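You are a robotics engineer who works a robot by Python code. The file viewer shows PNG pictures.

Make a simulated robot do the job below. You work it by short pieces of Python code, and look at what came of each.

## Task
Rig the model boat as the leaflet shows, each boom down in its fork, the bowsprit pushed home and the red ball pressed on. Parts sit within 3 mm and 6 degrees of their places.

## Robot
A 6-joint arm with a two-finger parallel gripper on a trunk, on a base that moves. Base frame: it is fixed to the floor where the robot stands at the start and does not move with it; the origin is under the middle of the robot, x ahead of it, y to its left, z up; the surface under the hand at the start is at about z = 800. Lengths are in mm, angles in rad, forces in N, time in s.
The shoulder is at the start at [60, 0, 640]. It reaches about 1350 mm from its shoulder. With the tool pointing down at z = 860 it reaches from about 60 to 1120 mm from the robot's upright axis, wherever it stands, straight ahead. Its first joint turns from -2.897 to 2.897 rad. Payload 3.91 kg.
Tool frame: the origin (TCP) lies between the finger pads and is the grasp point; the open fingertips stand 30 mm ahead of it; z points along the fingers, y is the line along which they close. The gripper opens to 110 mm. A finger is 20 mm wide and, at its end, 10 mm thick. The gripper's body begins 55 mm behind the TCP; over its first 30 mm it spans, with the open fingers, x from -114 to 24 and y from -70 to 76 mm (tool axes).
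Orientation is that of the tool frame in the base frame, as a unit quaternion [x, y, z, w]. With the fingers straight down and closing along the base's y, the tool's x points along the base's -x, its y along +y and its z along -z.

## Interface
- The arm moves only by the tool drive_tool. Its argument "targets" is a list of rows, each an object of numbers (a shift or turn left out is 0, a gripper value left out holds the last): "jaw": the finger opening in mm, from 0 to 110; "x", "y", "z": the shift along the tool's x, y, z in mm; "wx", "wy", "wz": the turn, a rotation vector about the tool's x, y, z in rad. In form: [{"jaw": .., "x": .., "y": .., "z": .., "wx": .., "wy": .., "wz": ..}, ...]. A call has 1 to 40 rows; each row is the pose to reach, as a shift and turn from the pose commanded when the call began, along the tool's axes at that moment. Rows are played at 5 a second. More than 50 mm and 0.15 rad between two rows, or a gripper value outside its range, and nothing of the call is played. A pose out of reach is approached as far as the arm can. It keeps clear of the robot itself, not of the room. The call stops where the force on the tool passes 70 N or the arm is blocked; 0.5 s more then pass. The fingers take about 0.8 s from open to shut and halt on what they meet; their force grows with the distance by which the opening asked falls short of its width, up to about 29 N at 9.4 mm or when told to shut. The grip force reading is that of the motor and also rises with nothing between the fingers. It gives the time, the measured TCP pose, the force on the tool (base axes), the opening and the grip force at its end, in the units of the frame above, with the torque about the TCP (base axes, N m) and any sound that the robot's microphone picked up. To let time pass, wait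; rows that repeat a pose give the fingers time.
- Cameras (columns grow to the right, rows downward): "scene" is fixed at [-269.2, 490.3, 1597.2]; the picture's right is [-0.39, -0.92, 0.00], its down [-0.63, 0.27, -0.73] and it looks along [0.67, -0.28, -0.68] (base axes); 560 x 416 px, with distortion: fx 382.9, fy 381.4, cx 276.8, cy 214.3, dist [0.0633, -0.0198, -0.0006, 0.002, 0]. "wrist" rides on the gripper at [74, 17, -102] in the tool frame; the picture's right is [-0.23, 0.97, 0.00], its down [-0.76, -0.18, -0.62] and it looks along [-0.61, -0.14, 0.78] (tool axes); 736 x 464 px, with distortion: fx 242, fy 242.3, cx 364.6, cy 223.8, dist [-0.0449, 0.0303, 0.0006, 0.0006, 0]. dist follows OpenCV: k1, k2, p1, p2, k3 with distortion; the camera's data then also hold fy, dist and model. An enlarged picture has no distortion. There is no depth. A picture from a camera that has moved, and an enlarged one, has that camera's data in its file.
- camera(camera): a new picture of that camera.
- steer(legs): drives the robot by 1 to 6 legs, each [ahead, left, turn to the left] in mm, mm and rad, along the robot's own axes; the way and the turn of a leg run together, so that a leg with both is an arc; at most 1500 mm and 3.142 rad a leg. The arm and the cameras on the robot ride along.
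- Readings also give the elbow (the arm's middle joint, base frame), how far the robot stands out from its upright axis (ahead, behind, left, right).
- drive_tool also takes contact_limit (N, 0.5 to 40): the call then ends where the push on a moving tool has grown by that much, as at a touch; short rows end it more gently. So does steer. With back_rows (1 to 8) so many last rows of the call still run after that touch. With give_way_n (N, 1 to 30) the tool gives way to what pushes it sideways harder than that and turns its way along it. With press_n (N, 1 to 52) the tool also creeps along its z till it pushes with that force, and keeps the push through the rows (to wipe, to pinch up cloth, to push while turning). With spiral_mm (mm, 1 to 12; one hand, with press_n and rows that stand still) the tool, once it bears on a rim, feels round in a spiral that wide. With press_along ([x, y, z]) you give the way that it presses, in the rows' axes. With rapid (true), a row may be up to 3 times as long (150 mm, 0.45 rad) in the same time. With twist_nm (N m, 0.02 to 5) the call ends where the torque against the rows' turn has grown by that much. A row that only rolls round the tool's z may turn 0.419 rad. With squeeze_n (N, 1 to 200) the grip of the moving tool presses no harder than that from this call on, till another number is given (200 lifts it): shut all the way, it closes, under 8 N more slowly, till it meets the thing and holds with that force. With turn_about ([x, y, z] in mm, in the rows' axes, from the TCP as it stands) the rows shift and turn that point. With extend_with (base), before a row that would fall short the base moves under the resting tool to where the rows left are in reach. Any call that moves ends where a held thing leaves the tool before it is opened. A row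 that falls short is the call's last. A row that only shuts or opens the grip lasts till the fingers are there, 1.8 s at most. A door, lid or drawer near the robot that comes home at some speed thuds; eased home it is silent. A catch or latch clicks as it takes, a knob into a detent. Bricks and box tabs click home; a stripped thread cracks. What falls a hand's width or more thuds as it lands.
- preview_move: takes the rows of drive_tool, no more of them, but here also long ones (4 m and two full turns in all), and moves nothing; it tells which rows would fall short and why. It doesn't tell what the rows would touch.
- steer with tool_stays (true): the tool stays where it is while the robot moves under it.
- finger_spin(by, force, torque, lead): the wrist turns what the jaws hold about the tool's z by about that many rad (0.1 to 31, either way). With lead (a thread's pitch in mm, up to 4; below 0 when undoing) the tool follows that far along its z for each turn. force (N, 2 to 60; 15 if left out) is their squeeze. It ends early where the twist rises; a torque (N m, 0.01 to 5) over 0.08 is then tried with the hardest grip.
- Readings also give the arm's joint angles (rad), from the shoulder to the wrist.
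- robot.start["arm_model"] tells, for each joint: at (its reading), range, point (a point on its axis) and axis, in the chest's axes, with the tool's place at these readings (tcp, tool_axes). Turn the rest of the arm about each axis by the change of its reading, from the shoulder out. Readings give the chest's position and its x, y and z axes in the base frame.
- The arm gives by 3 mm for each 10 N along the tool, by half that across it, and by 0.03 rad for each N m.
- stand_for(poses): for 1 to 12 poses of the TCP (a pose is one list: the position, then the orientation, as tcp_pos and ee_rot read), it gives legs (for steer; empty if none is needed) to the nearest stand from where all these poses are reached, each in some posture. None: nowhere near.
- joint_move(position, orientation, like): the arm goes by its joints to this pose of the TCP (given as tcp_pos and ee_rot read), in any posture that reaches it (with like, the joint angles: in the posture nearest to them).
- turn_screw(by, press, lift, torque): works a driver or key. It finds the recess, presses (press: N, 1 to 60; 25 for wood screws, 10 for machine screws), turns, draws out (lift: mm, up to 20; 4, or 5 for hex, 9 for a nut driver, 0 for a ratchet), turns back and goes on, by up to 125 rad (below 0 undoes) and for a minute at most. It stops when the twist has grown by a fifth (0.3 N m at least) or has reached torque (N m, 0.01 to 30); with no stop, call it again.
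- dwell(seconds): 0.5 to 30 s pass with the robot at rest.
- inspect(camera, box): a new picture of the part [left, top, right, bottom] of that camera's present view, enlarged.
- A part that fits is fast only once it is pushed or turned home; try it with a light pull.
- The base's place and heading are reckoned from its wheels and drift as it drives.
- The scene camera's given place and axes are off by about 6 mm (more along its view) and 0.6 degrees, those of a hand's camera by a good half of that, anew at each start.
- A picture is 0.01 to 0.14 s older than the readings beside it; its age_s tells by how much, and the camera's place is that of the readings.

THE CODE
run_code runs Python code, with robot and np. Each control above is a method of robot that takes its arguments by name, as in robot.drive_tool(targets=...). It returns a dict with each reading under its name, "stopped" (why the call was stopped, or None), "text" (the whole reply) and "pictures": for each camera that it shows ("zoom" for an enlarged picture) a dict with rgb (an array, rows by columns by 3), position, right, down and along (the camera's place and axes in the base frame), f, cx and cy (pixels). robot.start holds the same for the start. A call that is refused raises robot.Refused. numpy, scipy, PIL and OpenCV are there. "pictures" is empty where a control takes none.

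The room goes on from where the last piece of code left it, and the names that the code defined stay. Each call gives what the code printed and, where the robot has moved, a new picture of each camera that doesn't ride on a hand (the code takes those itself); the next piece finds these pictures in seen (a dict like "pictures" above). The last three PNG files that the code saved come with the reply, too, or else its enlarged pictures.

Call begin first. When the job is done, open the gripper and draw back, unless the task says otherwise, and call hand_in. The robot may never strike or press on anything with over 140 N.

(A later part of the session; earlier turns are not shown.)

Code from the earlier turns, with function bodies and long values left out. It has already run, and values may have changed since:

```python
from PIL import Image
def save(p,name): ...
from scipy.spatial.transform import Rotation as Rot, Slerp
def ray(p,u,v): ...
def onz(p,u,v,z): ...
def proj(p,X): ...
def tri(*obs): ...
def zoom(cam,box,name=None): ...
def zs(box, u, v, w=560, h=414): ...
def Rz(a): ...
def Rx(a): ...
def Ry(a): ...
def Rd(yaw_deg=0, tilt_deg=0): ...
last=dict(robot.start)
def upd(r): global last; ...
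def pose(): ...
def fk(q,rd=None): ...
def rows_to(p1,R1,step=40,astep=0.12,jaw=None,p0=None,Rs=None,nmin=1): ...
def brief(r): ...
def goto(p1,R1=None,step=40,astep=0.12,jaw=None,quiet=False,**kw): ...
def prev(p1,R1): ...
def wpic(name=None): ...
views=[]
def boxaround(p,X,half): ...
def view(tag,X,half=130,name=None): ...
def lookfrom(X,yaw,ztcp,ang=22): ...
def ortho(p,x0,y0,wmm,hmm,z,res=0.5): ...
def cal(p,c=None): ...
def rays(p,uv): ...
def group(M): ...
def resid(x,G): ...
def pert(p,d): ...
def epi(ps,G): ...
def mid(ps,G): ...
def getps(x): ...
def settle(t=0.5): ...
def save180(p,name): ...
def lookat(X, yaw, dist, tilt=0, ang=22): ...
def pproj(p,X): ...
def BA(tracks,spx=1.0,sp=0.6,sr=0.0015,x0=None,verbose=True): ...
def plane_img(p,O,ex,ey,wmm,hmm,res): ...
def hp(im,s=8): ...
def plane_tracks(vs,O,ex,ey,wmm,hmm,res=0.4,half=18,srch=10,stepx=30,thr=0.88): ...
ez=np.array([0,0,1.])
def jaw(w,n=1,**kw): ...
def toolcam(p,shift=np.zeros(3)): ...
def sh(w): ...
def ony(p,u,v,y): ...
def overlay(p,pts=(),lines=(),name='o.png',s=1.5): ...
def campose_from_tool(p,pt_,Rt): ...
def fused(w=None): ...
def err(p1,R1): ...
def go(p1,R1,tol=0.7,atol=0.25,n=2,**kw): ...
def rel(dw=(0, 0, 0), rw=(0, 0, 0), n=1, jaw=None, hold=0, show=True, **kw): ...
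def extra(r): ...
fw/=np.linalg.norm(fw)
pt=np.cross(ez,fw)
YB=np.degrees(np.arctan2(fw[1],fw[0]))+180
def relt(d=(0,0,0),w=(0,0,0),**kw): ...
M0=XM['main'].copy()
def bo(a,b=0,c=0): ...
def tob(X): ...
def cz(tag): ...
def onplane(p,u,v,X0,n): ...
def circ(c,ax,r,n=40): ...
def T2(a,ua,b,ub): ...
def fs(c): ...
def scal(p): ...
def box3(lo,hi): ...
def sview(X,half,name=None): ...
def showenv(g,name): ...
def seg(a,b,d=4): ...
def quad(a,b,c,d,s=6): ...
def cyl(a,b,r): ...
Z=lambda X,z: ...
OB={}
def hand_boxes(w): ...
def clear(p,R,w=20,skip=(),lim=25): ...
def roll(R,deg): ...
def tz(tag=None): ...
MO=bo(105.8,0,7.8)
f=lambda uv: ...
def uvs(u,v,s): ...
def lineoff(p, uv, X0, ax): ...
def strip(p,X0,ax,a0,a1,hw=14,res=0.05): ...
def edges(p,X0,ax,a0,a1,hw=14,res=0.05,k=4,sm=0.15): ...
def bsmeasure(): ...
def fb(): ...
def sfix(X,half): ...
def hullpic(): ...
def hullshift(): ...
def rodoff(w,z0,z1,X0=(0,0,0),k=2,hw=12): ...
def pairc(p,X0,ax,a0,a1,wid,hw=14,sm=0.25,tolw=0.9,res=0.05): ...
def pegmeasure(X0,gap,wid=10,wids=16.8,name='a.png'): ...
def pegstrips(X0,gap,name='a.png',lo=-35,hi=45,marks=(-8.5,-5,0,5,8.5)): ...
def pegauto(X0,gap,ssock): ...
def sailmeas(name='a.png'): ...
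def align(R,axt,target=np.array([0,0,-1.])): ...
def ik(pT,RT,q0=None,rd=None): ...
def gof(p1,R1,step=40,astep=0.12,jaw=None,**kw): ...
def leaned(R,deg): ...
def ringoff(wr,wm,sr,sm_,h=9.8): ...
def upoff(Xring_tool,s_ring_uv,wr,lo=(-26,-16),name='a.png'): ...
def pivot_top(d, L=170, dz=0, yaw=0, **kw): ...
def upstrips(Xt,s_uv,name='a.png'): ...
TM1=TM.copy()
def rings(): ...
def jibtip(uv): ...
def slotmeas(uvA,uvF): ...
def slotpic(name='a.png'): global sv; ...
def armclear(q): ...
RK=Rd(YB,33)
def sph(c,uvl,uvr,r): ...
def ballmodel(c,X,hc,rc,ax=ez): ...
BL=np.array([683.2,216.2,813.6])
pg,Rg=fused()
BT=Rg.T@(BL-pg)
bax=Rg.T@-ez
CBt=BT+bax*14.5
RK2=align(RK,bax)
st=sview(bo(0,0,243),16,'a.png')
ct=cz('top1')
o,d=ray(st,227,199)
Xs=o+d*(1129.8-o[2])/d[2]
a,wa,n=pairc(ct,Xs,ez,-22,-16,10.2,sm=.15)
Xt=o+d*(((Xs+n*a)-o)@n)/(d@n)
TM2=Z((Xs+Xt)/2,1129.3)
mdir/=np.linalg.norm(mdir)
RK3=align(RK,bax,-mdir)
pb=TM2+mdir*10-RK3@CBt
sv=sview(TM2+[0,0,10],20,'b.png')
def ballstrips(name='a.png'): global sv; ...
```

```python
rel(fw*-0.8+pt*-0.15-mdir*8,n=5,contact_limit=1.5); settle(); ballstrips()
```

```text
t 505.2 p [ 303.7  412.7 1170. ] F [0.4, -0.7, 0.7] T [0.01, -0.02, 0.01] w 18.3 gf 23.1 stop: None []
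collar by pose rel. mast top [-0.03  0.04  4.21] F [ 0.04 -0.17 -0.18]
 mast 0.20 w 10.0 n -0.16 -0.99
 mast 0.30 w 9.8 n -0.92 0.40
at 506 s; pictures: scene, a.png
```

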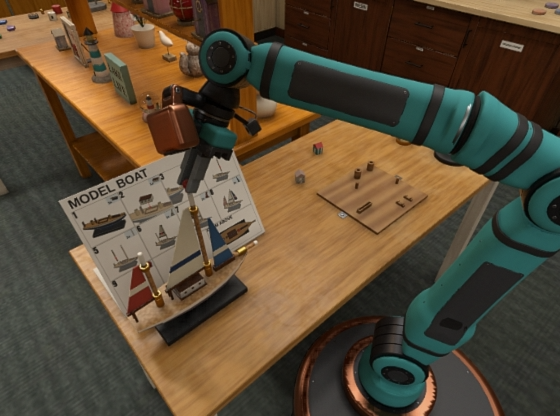

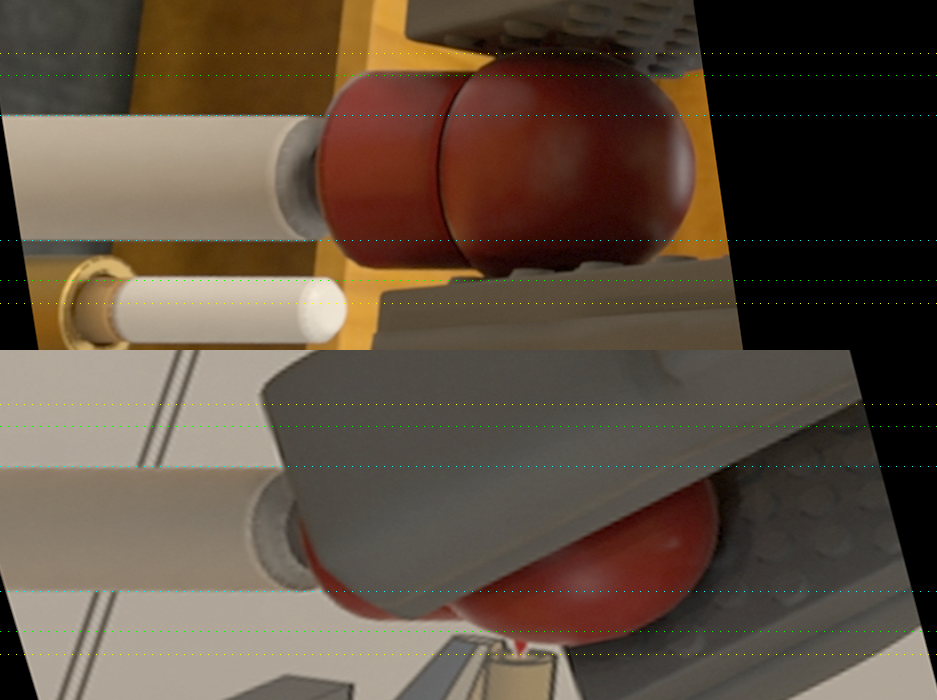

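```python
rel(fw*-0.65+pt*-0.35-mdir*1,n=2); settle(); ballstrips('b.png')
r=rel(-mdir*12,n=14,contact_limit=2.5); extra(r); settle(); ballstrips()
```

```text
t 506.5 p [ 302.8  412.5 1168. ] F [-0.7, 0.6, -0.1] T [-0.03, -0.01, 0.01] w 18.3 gf 22.8 stop: None []
collar by pose rel. mast top [ 0.01 -0.6   2.75] F [ 0.02 -0.02 -0.3 ]
 mast 0.40 w 10.0 n -0.17 -0.99
 mast 0.30 w 9.8 n -0.92 0.40
  t 510.2 p [ 302.1  413.  1156. ] F [-0.4, 0.9, 0.4] T [0.01, 0.0, -0.01] w 18.3 gf 22.0 stop: None []
collar by pose rel. mast top [-0.43 -1.29 -9.16] F [-0.07  0.14  0.69]
 mast 0.98 w 10.1 n -0.17 -0.98
 mast 0.05 w 9.8 n -0.92 0.40
at 511 s; pictures: scene, b.png, a.png
```

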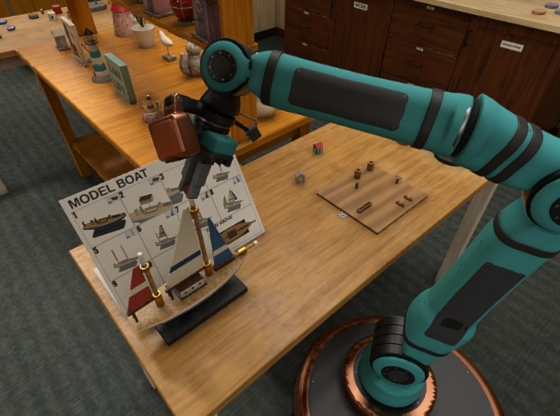

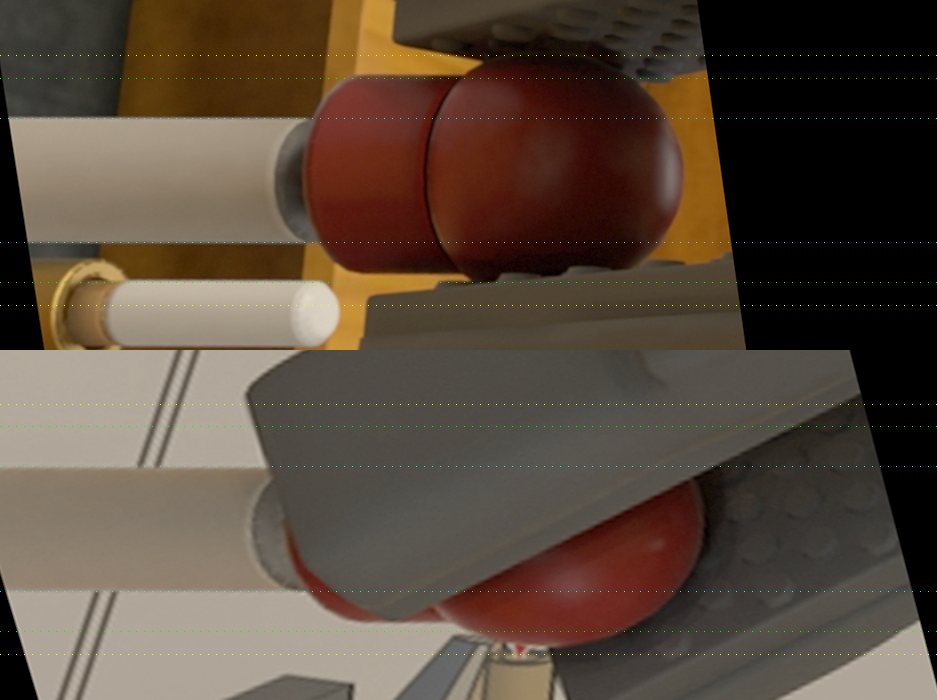

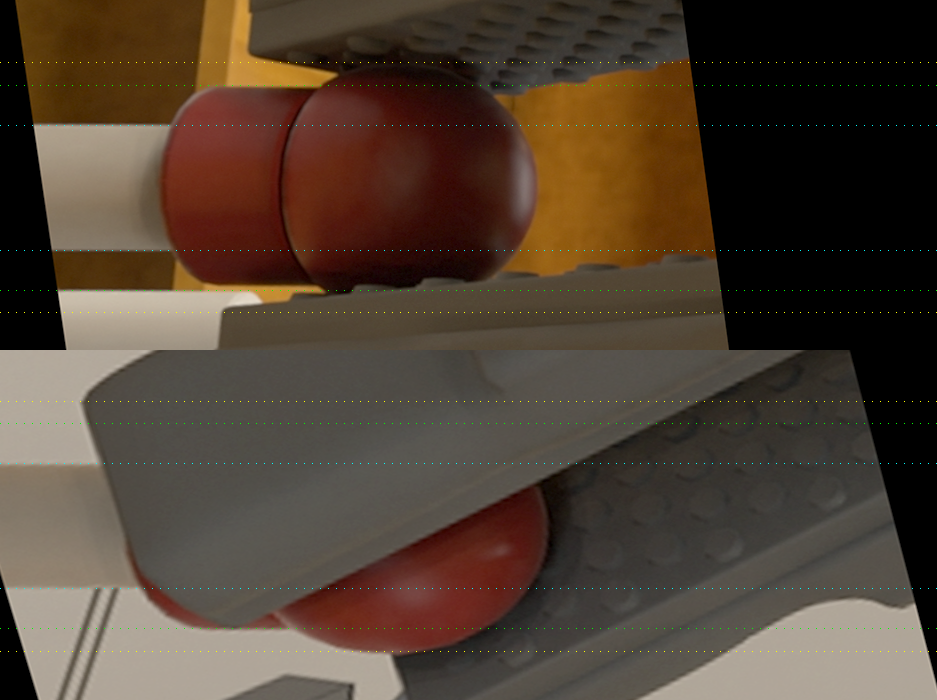

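```python
for i in range(9):
    r=rel(-mdir*1.0,n=1,hold=2,show=False); extra(r); settle(); p,R=fused()
    print(i,'depth %.1f'%(-(p+R@CBt-TM2)@mdir),fb(),last['grip_width'],r['stopped'])
    if fb()[2]>14 or r['stopped']: break
ballstrips()
```

```text
>> ['mean force: [-0.08, 0.42, 3.0]']
0 depth 9.4 [0.09 0.12 2.77] 18.3 None
   >> ['mean force: [0.01, 0.43, 5.49]']
1 depth 9.5 [-0.14  0.13  4.95] 18.3 None
   >> ['mean force: [-0.32, 0.47, 8.4]']
2 depth 9.3 [-0.1   0.07  8.73] 18.3 None
   >> ['mean force: [-0.22, 0.41, 10.73]', 'heard: snap']
3 depth 9.7 [-0.29  0.46 11.17] 18.3 None
   >> ['mean force: [-0.83, 0.44, 13.64]']
4 depth 9.5 [-0.08  0.16 13.66] 18.3 None
   >> ['mean force: [0.01, 0.54, 14.88]']
5 depth 9.6 [-0.2  -0.14 16.  ] 18.3 None
collar by pose rel. mast top [-0.19 -1.06 -9.59] F [-0.2  -0.14 16.  ]
 mast 1.40 w 10.1 n -0.18 -0.98
 mast -0.60 w 9.8 n -0.92 0.40
at 518 s; pictures: scene, a.png
```

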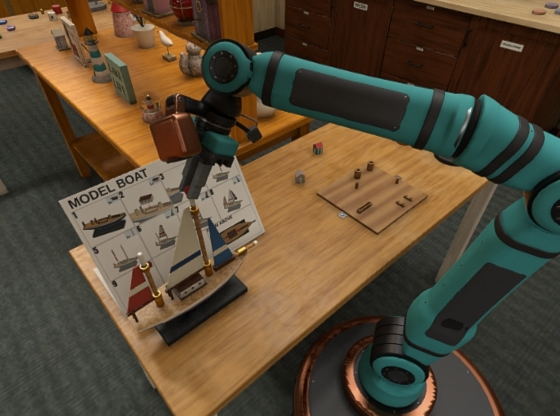

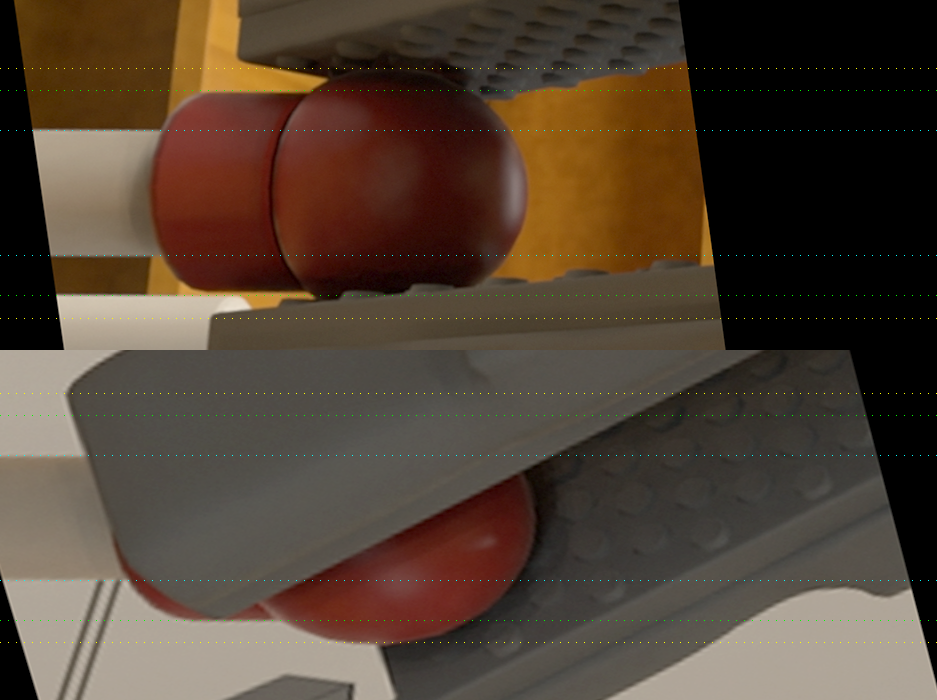

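```python
def capview(name):
    return sview(bo(-6,0,225),16,name)
r=rel(mdir*5.5,n=4); extra(r); settle(); p,R=fused(); print('depth %.1f'%(-(p+R@CBt-TM2)@mdir),fb())
c0=capview('a.png')
r=rel(mdir*3,n=4,contact_limit=3); extra(r); settle(); p,R=fused(); print('depth %.1f'%(-(p+R@CBt-TM2)@mdir),fb())
c1=capview('b.png')
```

```text
t 519.0 p [ 301.2  413.4 1155. ] F [0.8, -0.9, 2.8] T [0.04, 0.01, 0.02] w 18.3 gf 22.9 stop: None []
depth 9.9 [-0.05 -0.22  3.88]
  t 520.6 p [ 301.8  414.4 1158.6] F [0.2, -0.4, -1.1] T [-0.02, 0.04, 0.01] w 18.3 gf 22.8 stop: None []
depth 6.4 [ 0.47  0.12 -0.99]
at 521 s; pictures: scene, a.png, b.png
```

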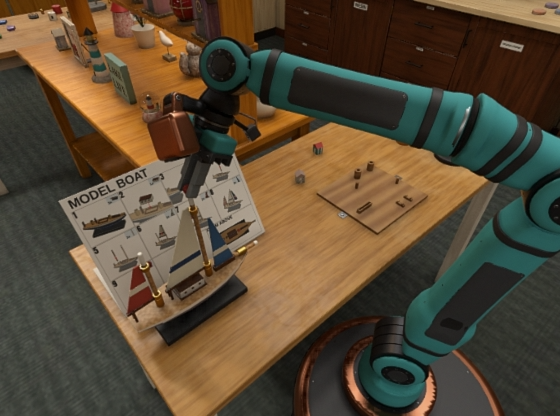

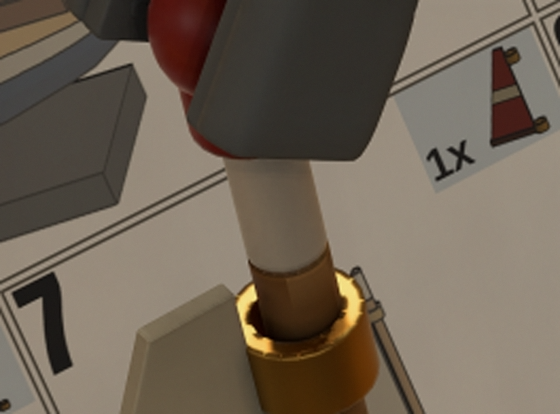

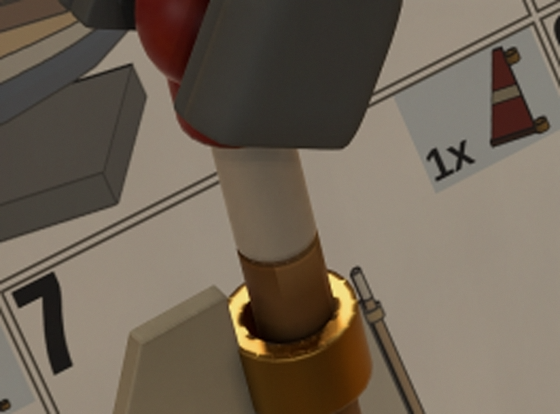

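```python
r=rel(-mdir*7+fw*0.8,n=9,contact_limit=6); extra(r); settle(); p,R=fused(); print('depth %.1f'%(-(p+R@CBt-TM2)@mdir),fb())
r=upd(robot.drive_tool(targets=[dict(jaw=float(j)) for j in (22,26,32,38,38)])); extra(r); settle()
r=relt([0,0,-50],n=6,contact_limit=2); extra(r)
rel(fw*90+ez*10,n=4); settle()
capview('a.png'); sview(bo(-30,0,130),95,'b.png'); view('fin1',bo(20,0,150),half=130,name='c.png');
```

```text
t 523.5 p [ 301.5  413.5 1157.1] F [0.3, 0.7, 1.1] T [0.05, -0.01, -0.05] w 18.3 gf 22.9 stop: stopped in row 9: the force on the tool changed by as much as was asked; the commanded pose now lies on the row's line, as far along as the tool got []
   >> ["stopped in row 9: the force on the tool changed by as much as was asked; the commanded pose now lies on the row's line, as far along as the tool got"]
depth 8.0 [ 0.12 -0.01  1.19]
   >> ['mean force: [0.04, -0.19, 0.1]']
  t 528.0 p [ 310.3  388.8 1197.9] F [-0.1, -0.2, 0.5] T [0.03, 0.01, -0.03] w 38.0 gf 0.0 stop: None []
  t 529.4 p [ 340.3  302.7 1210.8] F [0.9, -0.2, -0.1] T [-0.02, 0.0, 0.03] w 38.0 gf 0.1 stop: None []
at 530 s; pictures: scene, a.png, b.png, c.png
```

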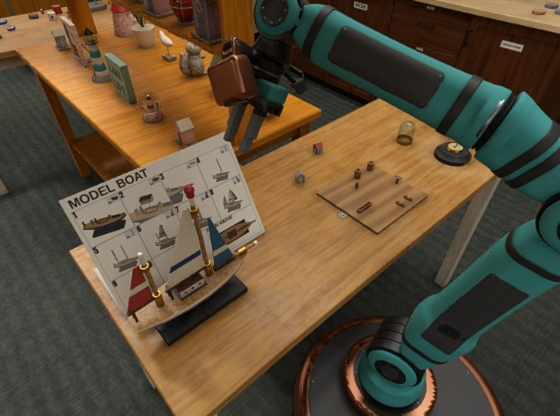

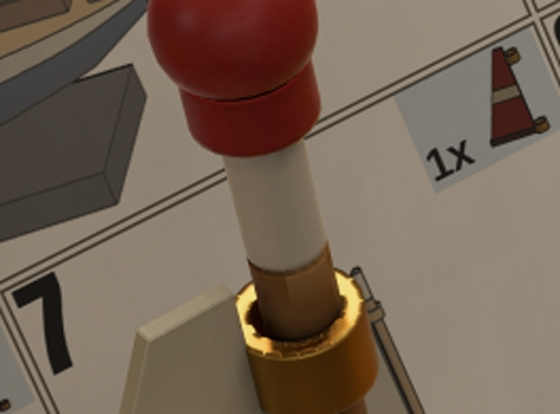

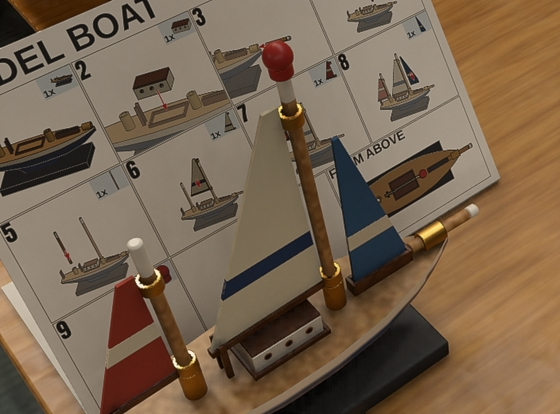

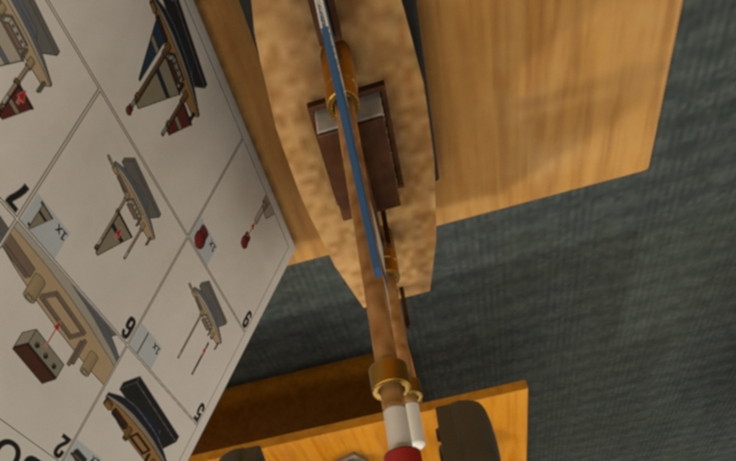

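```python
OB['tall']=np.vstack([cyl(bo(0,0,0),bo(-7,0,249),5),cyl(bo(-7,0,240),bo(-7,0,265),10)])
RP=Rd(YB-180,-35); GP=bo(127,0,7.8); pp=GP-RP[:,2]*23
for h in (0,40,100): print(clear(pp-RP[:,2]*h,RP,22,lim=45))
print(ik(pp,RP,[-0.6,-0.3,0,2.2,0.6,1.0,1.7])[0])
gof([420,130,1180],Rd(60,0),jaw=24,step=30)
gof([430,110,1120],Rd(-30,-15),step=30)
gof(pp-RP[:,2]*140,RP,step=30)
go(pp-RP[:,2]*40,RP,step=15,n=1,contact_limit=3); print(last['joint angles'])
view('bp1',GP-fw*15,half=80,name='a.png'); sv=sview(MO,28,'b.png')
```

```text
([('deck', 'finger-', 9.5), ('deck', 'finger+', 9.6)], np.float64(876.8))
([('deck', 'finger-', 41.1), ('deck', 'finger+', 41.2)], np.float64(909.6))
([], np.float64(958.7))
[-0.49 -0.36  0.    2.27  0.65  1.2   1.51]
  at [352.45 262.95 939.22] err [ 0.33 -0.52  0.68] [0.16 0.   0.36] F [0.11, 0.19, 0.1] w 24.1
[-0.431, -0.386, 0.0, 2.22, 0.632, 1.288, 1.513]
at 544 s; pictures: scene, a.png, b.png
```

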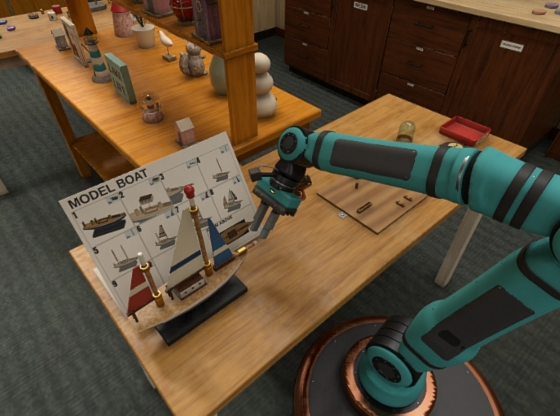

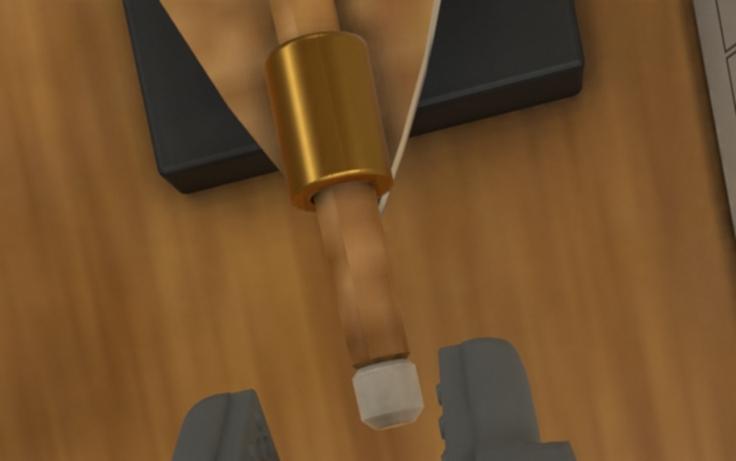

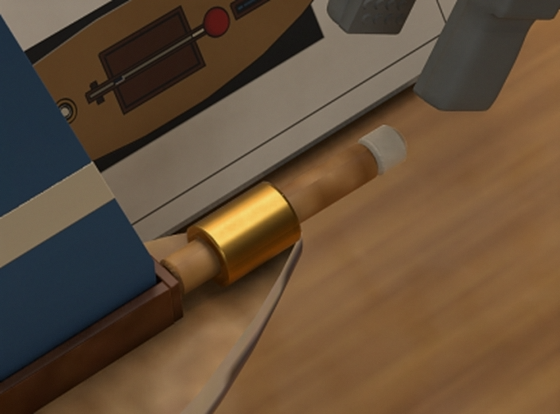

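```python
e,a=err(pp,RP); rel(e,a*0.5,n=10,contact_limit=2); settle()
def bsy():
    view('bp2',GP-fw*22,half=80,name='a.png'); p,R=fused(); c=campose_from_tool(views[-1]['z'],p,R)
    X0=GP-(R[:,1]@(GP-p))*R[:,1]
    a,wa,n=pairc(c,X0,fw,-50,-45,10,sm=.15); b,wb,_=pairc(c,X0,fw,-36,-28,16.8,sm=.15); print('rod',a,wa,'tube',b,wb,n@pt,'GP in tool',R.T@(GP-p)); return a*np.sign(n@pt),b*np.sign(n@pt)
a,b=bsy()
if abs(b)>0.5 and abs(b)<3: rel(pt*b*0.7,n=1); settle(); a,b=bsy()
r=jaw(0,1,squeeze_n=25); extra(r); settle(); print(last['grip_width'],fb(),last['wrist_torque'])
sv=sview(MO,28,'b.png')
```

```text
t 546.3 p [344.  284.7 905.9] F [-0.4, 0.0, -0.1] T [-0.02, -0.01, 0.0] w 24.1 gf 0.0 stop: None []
rod 1.8000000000000007 10.100000000000001 tube 5.125 16.05 0.9899016204055868 GP in tool [-0.79  0.89 21.82]
   >> ['mean force: [1.26, 0.67, 0.23]']
9.2 [-0.36  2.69 -0.07] [0.02, -0.08, -0.06]
at 548 s; pictures: scene, a.png, b.png
```

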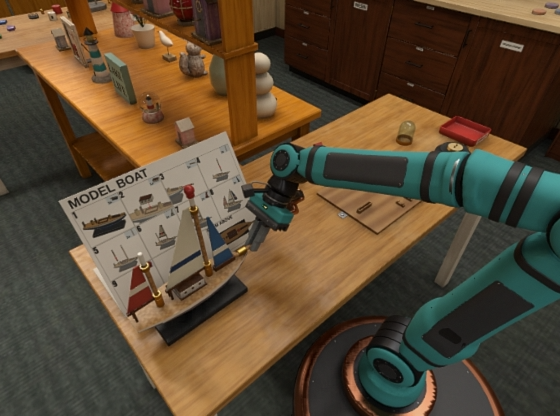

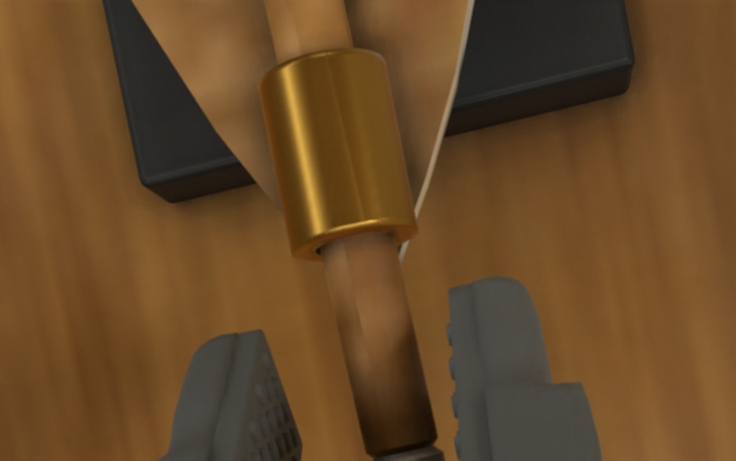

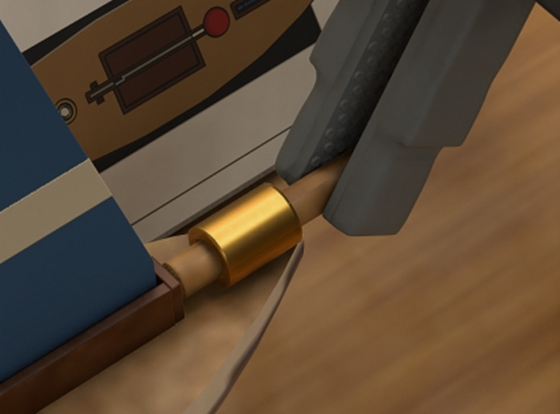

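```python
for i in range(3):
    F=fb()
    if abs(F[1])<0.8 and abs(F[2])<0.8: break
    rel(pt*F[1]*0.2+ez*F[2]*0.2,n=1,show=False); settle(); print('relieve',fb())
s0=sview(bo(78,0,8),12,'a.png')
for i in range(4):
    r=rel(fw*0.4,n=1,hold=2,show=False); extra(r); settle(); print(i,fb(),tob(fused()[0]))
    if fb()[0]<-2.8: break
s1=sview(bo(78,0,8),12,'b.png'); hullshift()
```

```text
relieve [ 0.26 -0.07  0.26]
   >> ['mean force: [0.14, 0.22, 0.09]']
0 [-0.19  0.69 -0.28] [139.32  -1.09  27.27]
   >> ['mean force: [1.34, 0.74, -0.26]']
1 [-0.3   1.85 -0.25] [139.46  -1.23  27.17]
   >> ['mean force: [2.5, 0.87, -0.18]']
2 [-0.37  1.85  0.11] [139.51  -1.24  27.22]
   >> ['mean force: [1.94, 0.67, 0.18]']
3 [0.12 1.92 0.13] [139.57  -1.26  27.22]
  hull shift px [ -8 -20] 0.445
at 554 s; pictures: scene, a.png, b.png
```

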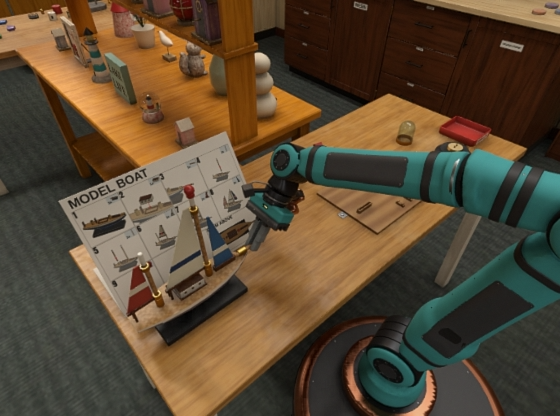

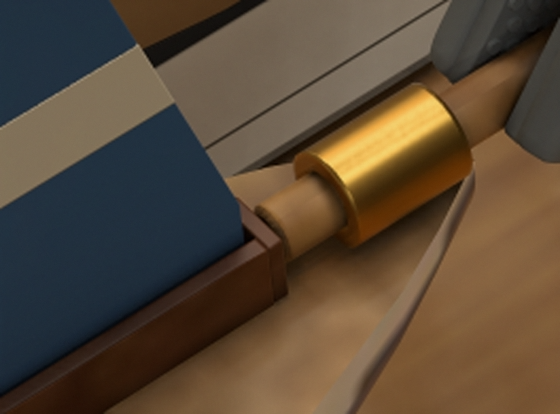

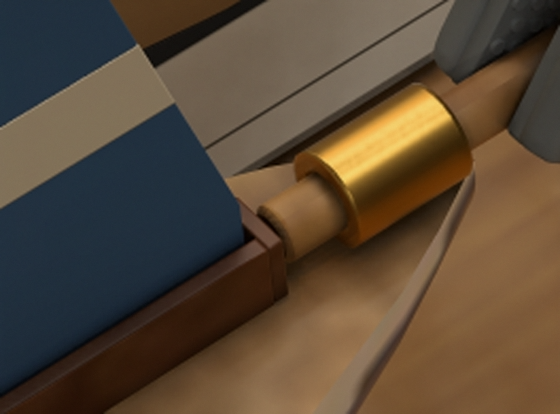

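```python
rel(pt*0.3,n=1,show=False); settle()
for i in range(3):
    r=rel(fw*0.5,n=1,hold=2,show=False); extra(r); settle(); print(i,fb(),tob(fused()[0]))
    if fb()[0]<-2.8: break
s1=sview(bo(78,0,8),12,'b.png')
```

```text
>> ['mean force: [0.24, 0.28, -0.09]']
0 [-0.39  0.45  0.5 ] [139.42  -1.3   26.57]
   >> ['mean force: [0.89, 0.42, -0.25]']
1 [-0.01  1.21  0.35] [142.17  -1.65  26.03]
   >> ['mean force: [3.21, 2.76, -0.09]']
2 [-1.46  4.29 -0.21] [141.93  -1.74  26.17]
at 559 s; pictures: scene, b.png
```

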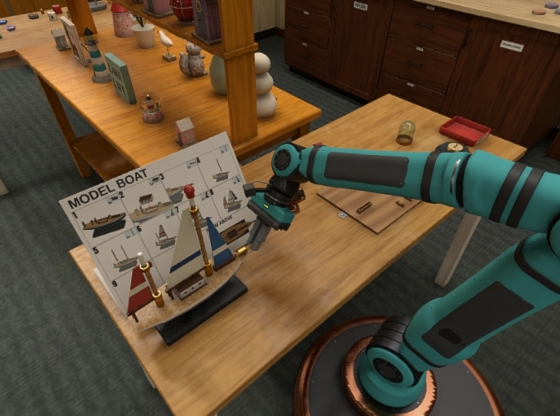

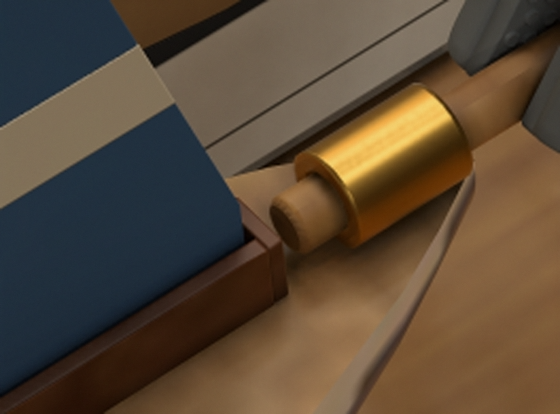

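```python
H0=hullpic()
rel(pt*0.6,n=1,show=False); settle(); print(fb())
snap=False
for i in range(14):
    F=fb(); lat=np.clip(F[1]*0.15,-0.4,0.4)*pt*(abs(F[1])>1)+np.clip(F[2]*0.15,-0.4,0.4)*ez*(abs(F[2])>1)
    r=rel(-fw*0.7+lat,n=1,hold=2,show=False); r2=settle()
    heard=[l for x in (r,r2) for l in x['text'].split('\n') if l.startswith('heard')]
    print(i,fb(),tob(fused()[0]),heard,r['stopped'])
    if heard: snap=True; break
    if fb()[0]>20 or r['stopped']: break
s1=sview(bo(78,0,8),12,'b.png'); hullshift()
```

```text
[-0.03  2.7   0.01]
0 [ 0.74  0.95 -2.41] [141.84  -0.44  26.27] [] None
1 [ 0.56 -1.21  0.66] [140.16  -0.38  26.95] [] None
2 [ 0.24 -0.61 -0.38] [140.1   -0.25  26.95] [] None
3 [ 1.93  0.59 -2.58] [139.56  -1.01  27.33] [] None
4 [0.24 0.02 0.03] [138.65  -0.66  26.28] [] None
5 [ 0.62 -0.49 -0.54] [138.07  -0.73  26.98] [] None
6 [ 5.64 -0.82  1.54] [138.    -0.76  26.92] [] None
7 [ 6.54 -0.22  0.04] [137.31  -0.31  26.59] [] None
8 [ 9.67  0.17 -0.2 ] [137.28  -0.45  26.9 ] [] None
9 [ 9.56 -0.19 -0.07] [137.26  -0.45  26.9 ] [] None
10 [ 9.55 -0.4  -0.28] [136.01   0.13  26.73] [] None
11 [ 9.02  0.41 -1.62] [134.62   0.61  27.34] [] None
12 [ 8.31  0.33 -2.16] [134.3    0.33  27.39] [] None
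13 [7.5  0.37 0.17] [132.45  -0.16  27.94] [] None
  hull shift px [-19  13] 0.992
at 577 s; pictures: scene, b.png
```

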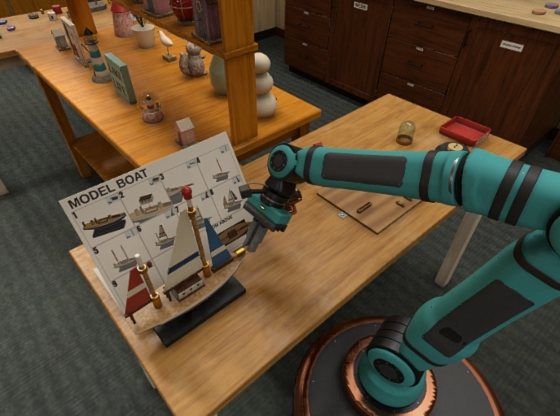

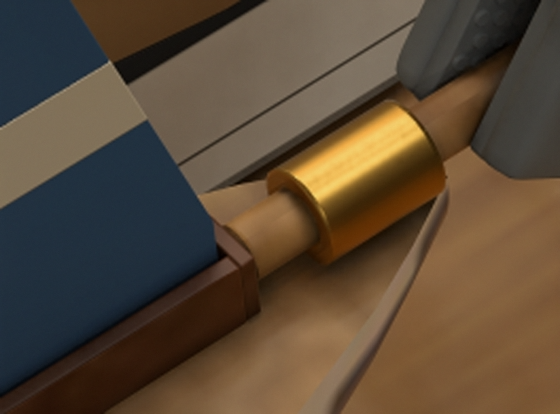

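```python
for i in range(4):
    F=fb()
    if F[0]<2.5: break
    rel(fw*0.4,n=1,hold=1,show=False); settle(); print(fb())
r=upd(robot.drive_tool(targets=[dict(jaw=float(j)) for j in (14,20,26,26)])); settle()
r=relt([0,0,-45],n=6,contact_limit=2); settle()
view('bp3',bo(90,0,8),half=80,name='a.png'); sv=sview(bo(-60,0,0),75,'b.png'); sv3=sview(bo(95,0,8),20,'c.png')
```

```text
[ 7.67  0.21 -0.1 ]
[6.91 0.31 0.51]
[ 2.54 -0.15  1.  ]
[ 1.87 -0.73 -0.03]
  t 585.0 p [350.4 267.  944.2] F [-0.8, 0.4, 0.5] T [-0.02, -0.01, -0.01] w 26.1 gf 0.1 stop: None []
at 585 s; pictures: scene, a.png, b.png, c.png
```

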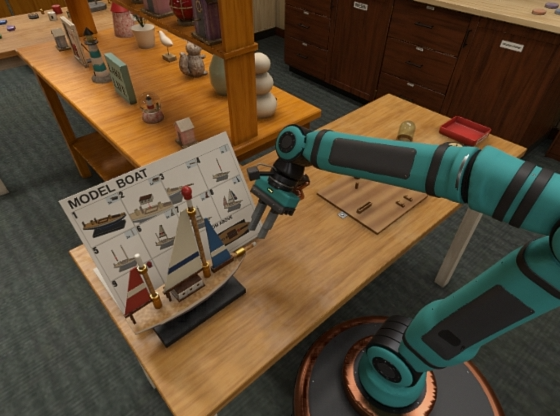

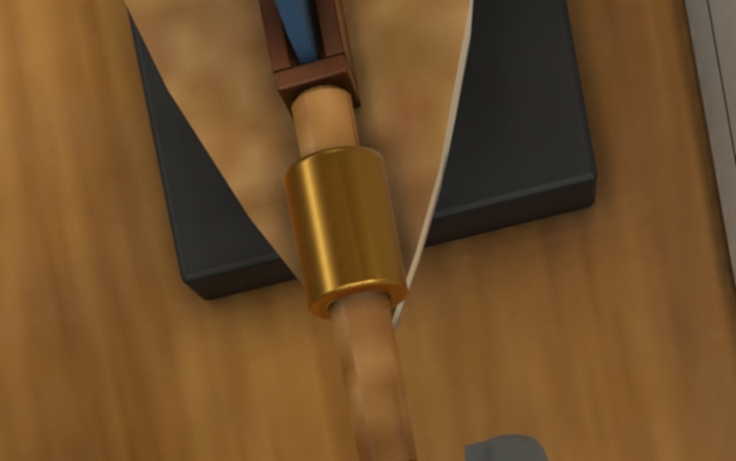

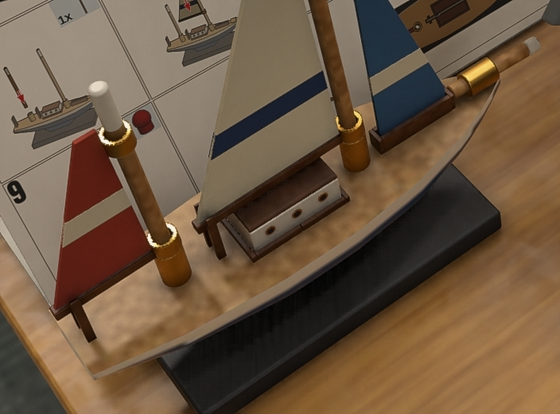

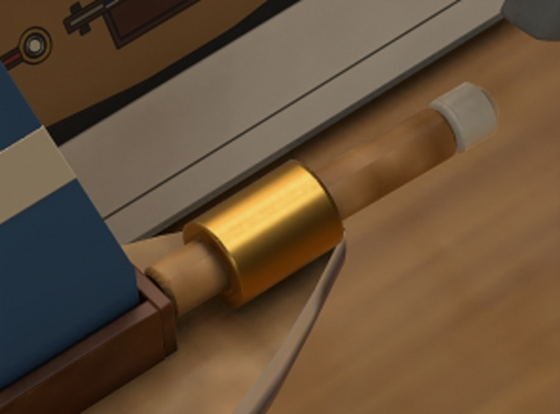

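```python
x=tob(onz(sv3,174,305,894)); print('slot corner now',x,'shift',x[:2]-[70.74,-5.85])
c=cz('bp3'); print('wrist: slot front top corners',[tob(onz(c,*uv,893.5)) for uv in [(277,89),(349,71)]], 'tube mouth',tob(onz(c,357,303,888.3)))
SH=x[0]-70.74
M0old=M0.copy(); M0=M0+fw*SH
for k in ('deck','forks','tall','short','mainsail','redsail','jib'): OB[k]=OB[k]+fw*SH
print('tip',tob(onplane(sv3,482,110,bo(0,-0.2),pt)))
def lean_bow(R,deg): return Rot.from_rotvec(pt*np.radians(deg)).as_matrix()@R
for L in (8,12,15):
    RQ=lean_bow(Rd(YB-90),L); w0=66
    aft_tip=bo(81.2,0,14.0)   # inner edge of the aft fingertip
    ydir=RQ[:,1]*np.sign(RQ[:,1]@fw)
    pq=aft_tip+ydir*w0/2-RQ[:,2]*30
    print(L,'z.fw',RQ[:,2]@fw,'fore tip',tob(aft_tip+ydir*w0),clear(pq,RQ,w0,skip=('deck',),lim=30),ik(pq,RQ,[-0.7,-0.3,0,2.2,0.2,1.2,0.4])[0])
```

```text
slot corner now [65.55 -7.31 13.5 ] shift [-5.19 -1.46]
wrist: slot front top corners [array([65.05, -6.08, 13.  ]), array([65.31,  6.02, 13.  ])] tube mouth [99.83 -0.47  7.8 ]
tip [142.95  -0.2    4.33]
8 z.fw -0.1391731009600654 fore tip [146.56  -0.     4.81] ([('jib', 'finger+', 0.0), ('jib', 'body', 20.0)], np.float64(883.2)) [-0.78 -0.31  0.    2.14  0.13  1.25  0.42]
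12 z.fw -0.20791169081775931 fore tip [145.76   0.     0.28] ([('jib', 'finger+', 0.0), ('jib', 'body', 26.3)], np.float64(877.7)) [-0.74 -0.32  0.    2.16  0.21  1.22  0.36]
15 z.fw -0.25881904510252074 fore tip [144.95  -0.    -3.08] ([('jib', 'finger+', 0.0)], np.float64(873.5)) [-0.71 -0.33  0.    2.17  0.26  1.21  0.31]
at 585 s; pictures: none, as the robot has not moved
```

```python
d_=-6.0-SH; M0=M0+fw*d_
for k in ('deck','forks','tall','short','mainsail','redsail','jib'): OB[k]=OB[k]+fw*d_
RQ=lean_bow(Rd(YB-90),8); w0=64; ydir=RQ[:,1]*np.sign(RQ[:,1]@fw)
def pinch_pose(a,z,b=0): return bo(a,b,z)+ydir*w0/2-RQ[:,2]*30
relt([0,0,-90],n=4)
print(clear(pinch_pose(160,110,-30),RQ,w0,lim=70))
gof(pinch_pose(170,110,-30),RQ,step=25,astep=0.1,jaw=w0)
gof(pinch_pose(95,50),RQ,step=15)
go(pinch_pose(82,26),RQ,step=6,n=2,contact_limit=2)
def pinchview():
    global sv
    p,R=fused(); view('pin',bo(110,0,12),half=90,name='a.png'); sv=sview(bo(108,0,15),26,'b.png')
    print('aft tip by pose',tob(p+R[:,2]*30-ydir*last['grip_width']/2),'F',fb(),last['wrist_torque'],last['grip_width'],last['finger_force'])
pinchview()
```

```text
t 586.7 p [ 367.5  215.8 1015.9] F [0.1, -0.1, -0.8] T [0.01, 0.0, 0.0] w 26.1 gf 0.1 stop: None []
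([], np.float64(979.5))
  at [336.97 311.18 931.22] err [-0.21 -0.05  0.54] [-0.02 -0.5   0.11] F [-0.26, 0.13, 0.19] w 64.3
aft tip by pose [81.78 -0.02 25.5 ] F [-0.2  -0.21  0.19] [0.01, -0.01, 0.02] 64.3 0.2
at 596 s; pictures: scene, a.png, b.png
```

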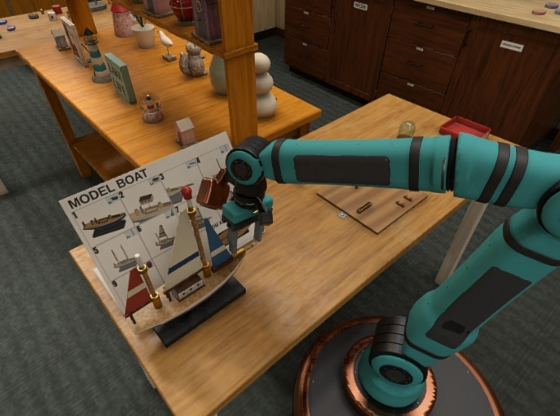

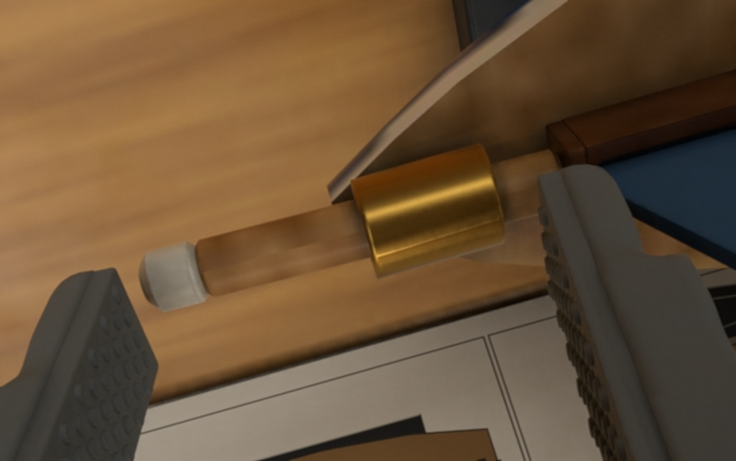

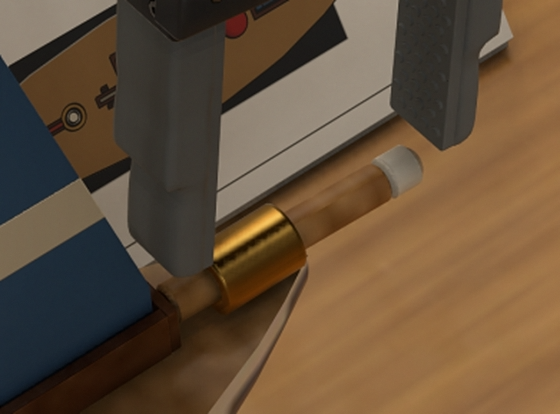

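```python
p,R=fused(); c=campose_from_tool(views[-1]['z'],p,R)
ta=(tob(onz(c,483,145,888.3))+tob(onz(c,505,240,888.3)))/2; tt=tob(onz(c,141,279,888.3)); print('tube aft',ta,'tip',tt,'mouth',(tob(onz(c,352,181,888.3))+tob(onz(c,378,277,888.3)))/2)
cur=tob(p+R[:,2]*30-ydir*last['grip_width']/2)
da=(ta[0]-3.0)-cur[0]; print(da)
r=rel(fw*da+ez*-6,n=4,contact_limit=1.5); settle(); pinchview()
```

```text
tube aft [84.18  0.52  7.8 ] tip [144.85  -2.33   7.8 ] mouth [106.53   0.47   7.8 ]
-0.602685488619457
  t 597.5 p [336.5 312.9 925.4] F [-0.6, -0.1, -0.4] T [-0.04, -0.02, 0.02] w 64.3 gf 0.0 stop: None []
aft tip by pose [80.05 -0.02 20.36] F [ 0.15 -0.05  1.17] [-0.02, 0.05, -0.04] 64.3 0.6
at 598 s; pictures: scene, a.png, b.png
```

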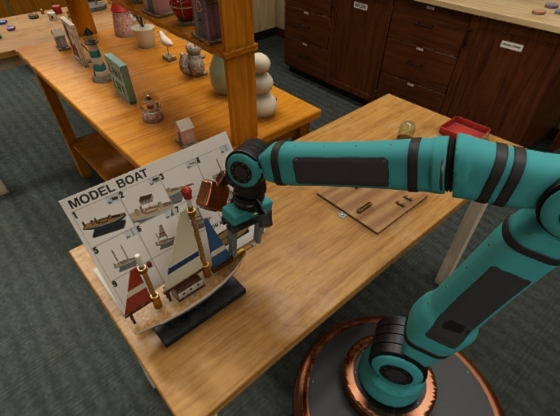

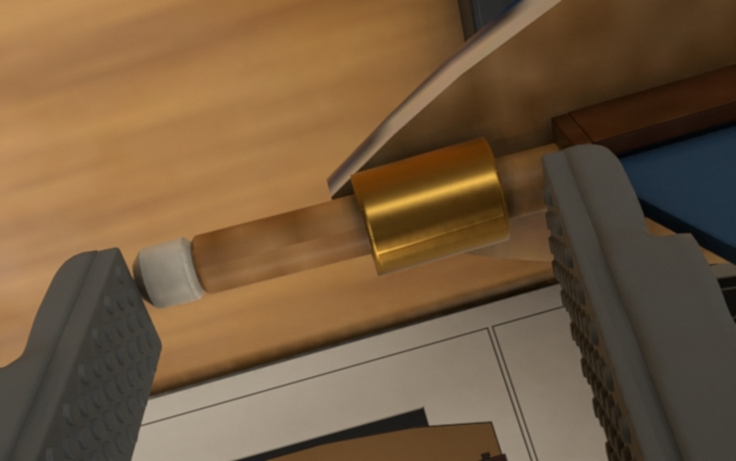

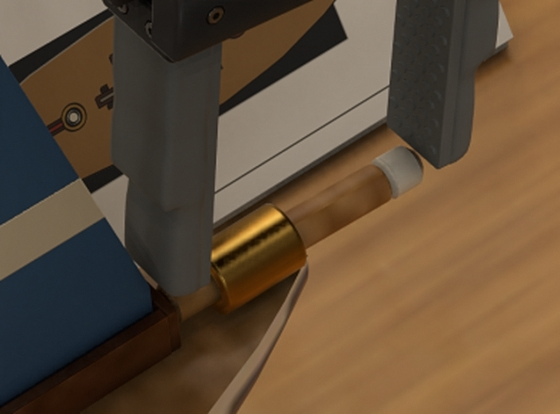

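```python
rel(ez*4+fw*1.5,n=2); w0=67; 
RQ=lean_bow(Rd(YB-90),10); ydir=RQ[:,1]*np.sign(RQ[:,1]@fw)
jaw(72,2); jaw(w0,2); settle()
go(pinch_pose(81.3,23),RQ,step=3,astep=0.02,n=2,contact_limit=2)
r=rel(ez*-4,n=4,contact_limit=1.5); settle(); pinchview()
```

```text
t 598.8 p [336.4 310.  929.5] F [-0.3, -0.1, -0.6] T [-0.02, -0.01, 0.01] w 64.3 gf 0.0 stop: None []
  at [337.38 308.35 926.42] err [-0.11  1.23  0.8 ] [-0.33  0.12  0.06] F [-0.01, 0.08, 0.19] w 67.3
  t 605.5 p [337.  308.9 922.3] F [1.2, -0.1, 0.3] T [0.0, -0.01, 0.02] w 67.3 gf 0.0 stop: None []
aft tip by pose [81.77 -0.59 19.09] F [ 0.34 -0.37  0.13] [0.04, 0.0, 0.01] 67.3 0.0
at 606 s; pictures: scene, a.png, b.png
```

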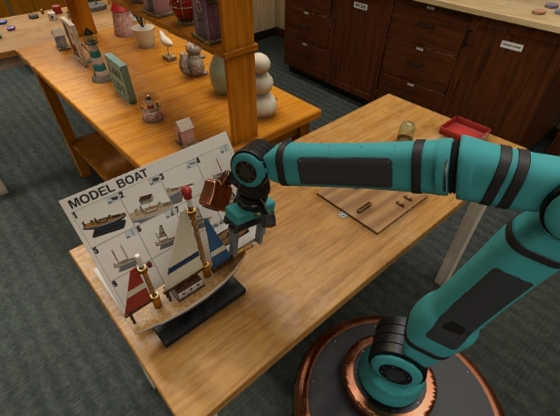

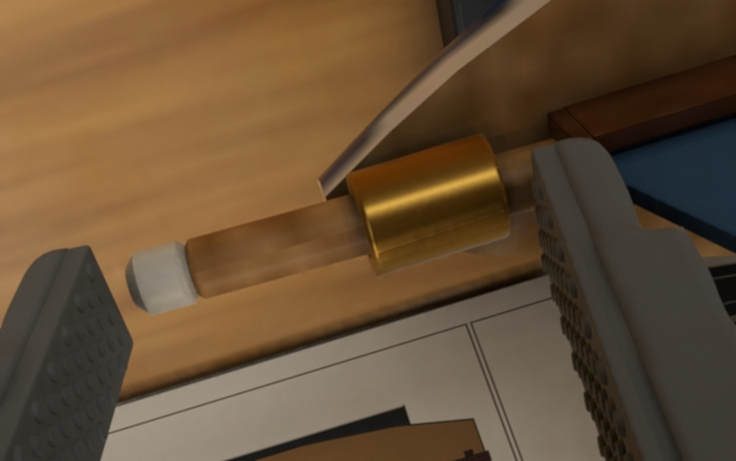

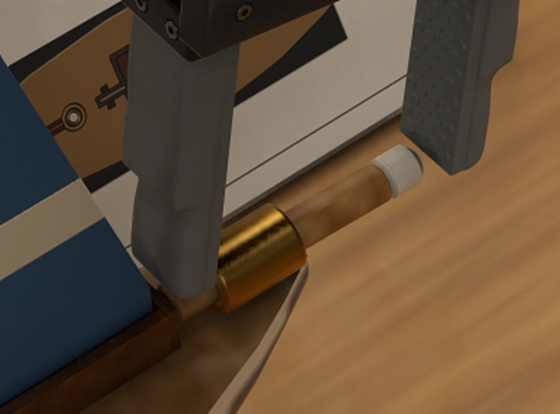

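```python
r=rel(ez*-7.5+fw*-0.4,n=10,contact_limit=1.5); settle(); pinchview()
```

```text
t 608.4 p [336.7 310.3 916.7] F [-0.1, 0.1, 0.6] T [0.05, 0.02, -0.02] w 67.3 gf 0.3 stop: stopped in row 9: the force on the tool changed by as much as was asked; the commanded pose now lies on the row's line, as far along as the tool got []
aft tip by pose [79.96  1.01 12.65] F [-0.13 -0.08  0.4 ] [0.02, 0.03, -0.03] 67.3 0.1
at 609 s; pictures: scene, a.png, b.png
```

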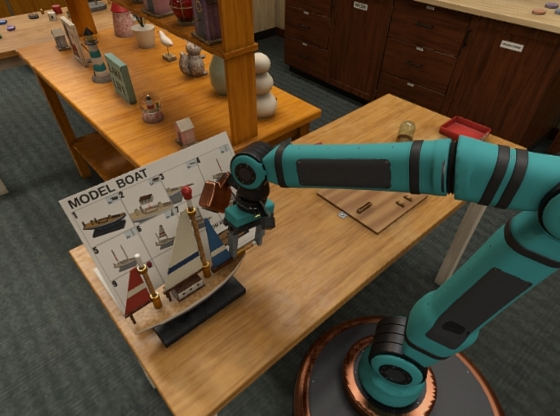

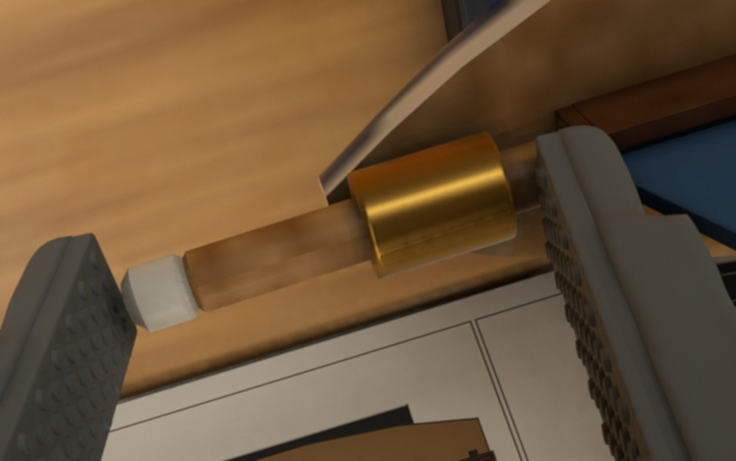

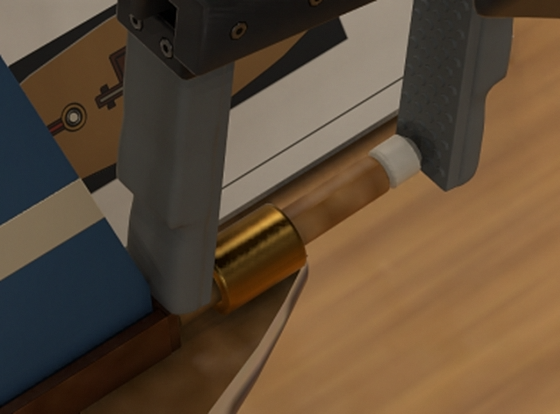

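```python
rel(ez*1.0+fw*0.4,n=2); settle(); print(fb())
def heardin(*rs): return [l for x in rs for l in x['text'].split('\n') if l.startswith('heard')]
r=jaw(0,1,squeeze_n=6); r2=settle(); print(heardin(r,r2)); pinchview()
```

```text
t 609.5 p [337.  310.4 918.2] F [-1.2, 0.1, -0.6] T [0.01, -0.01, -0.01] w 67.3 gf 0.1 stop: None []
[ 0.31  0.26 -0.22]
[]
aft tip by pose [83.63 -0.33 13.76] F [ 2.45 -0.17  0.99] [-0.07, -0.06, -0.01] 60.1 7.3
at 619 s; pictures: scene, a.png, b.png
```

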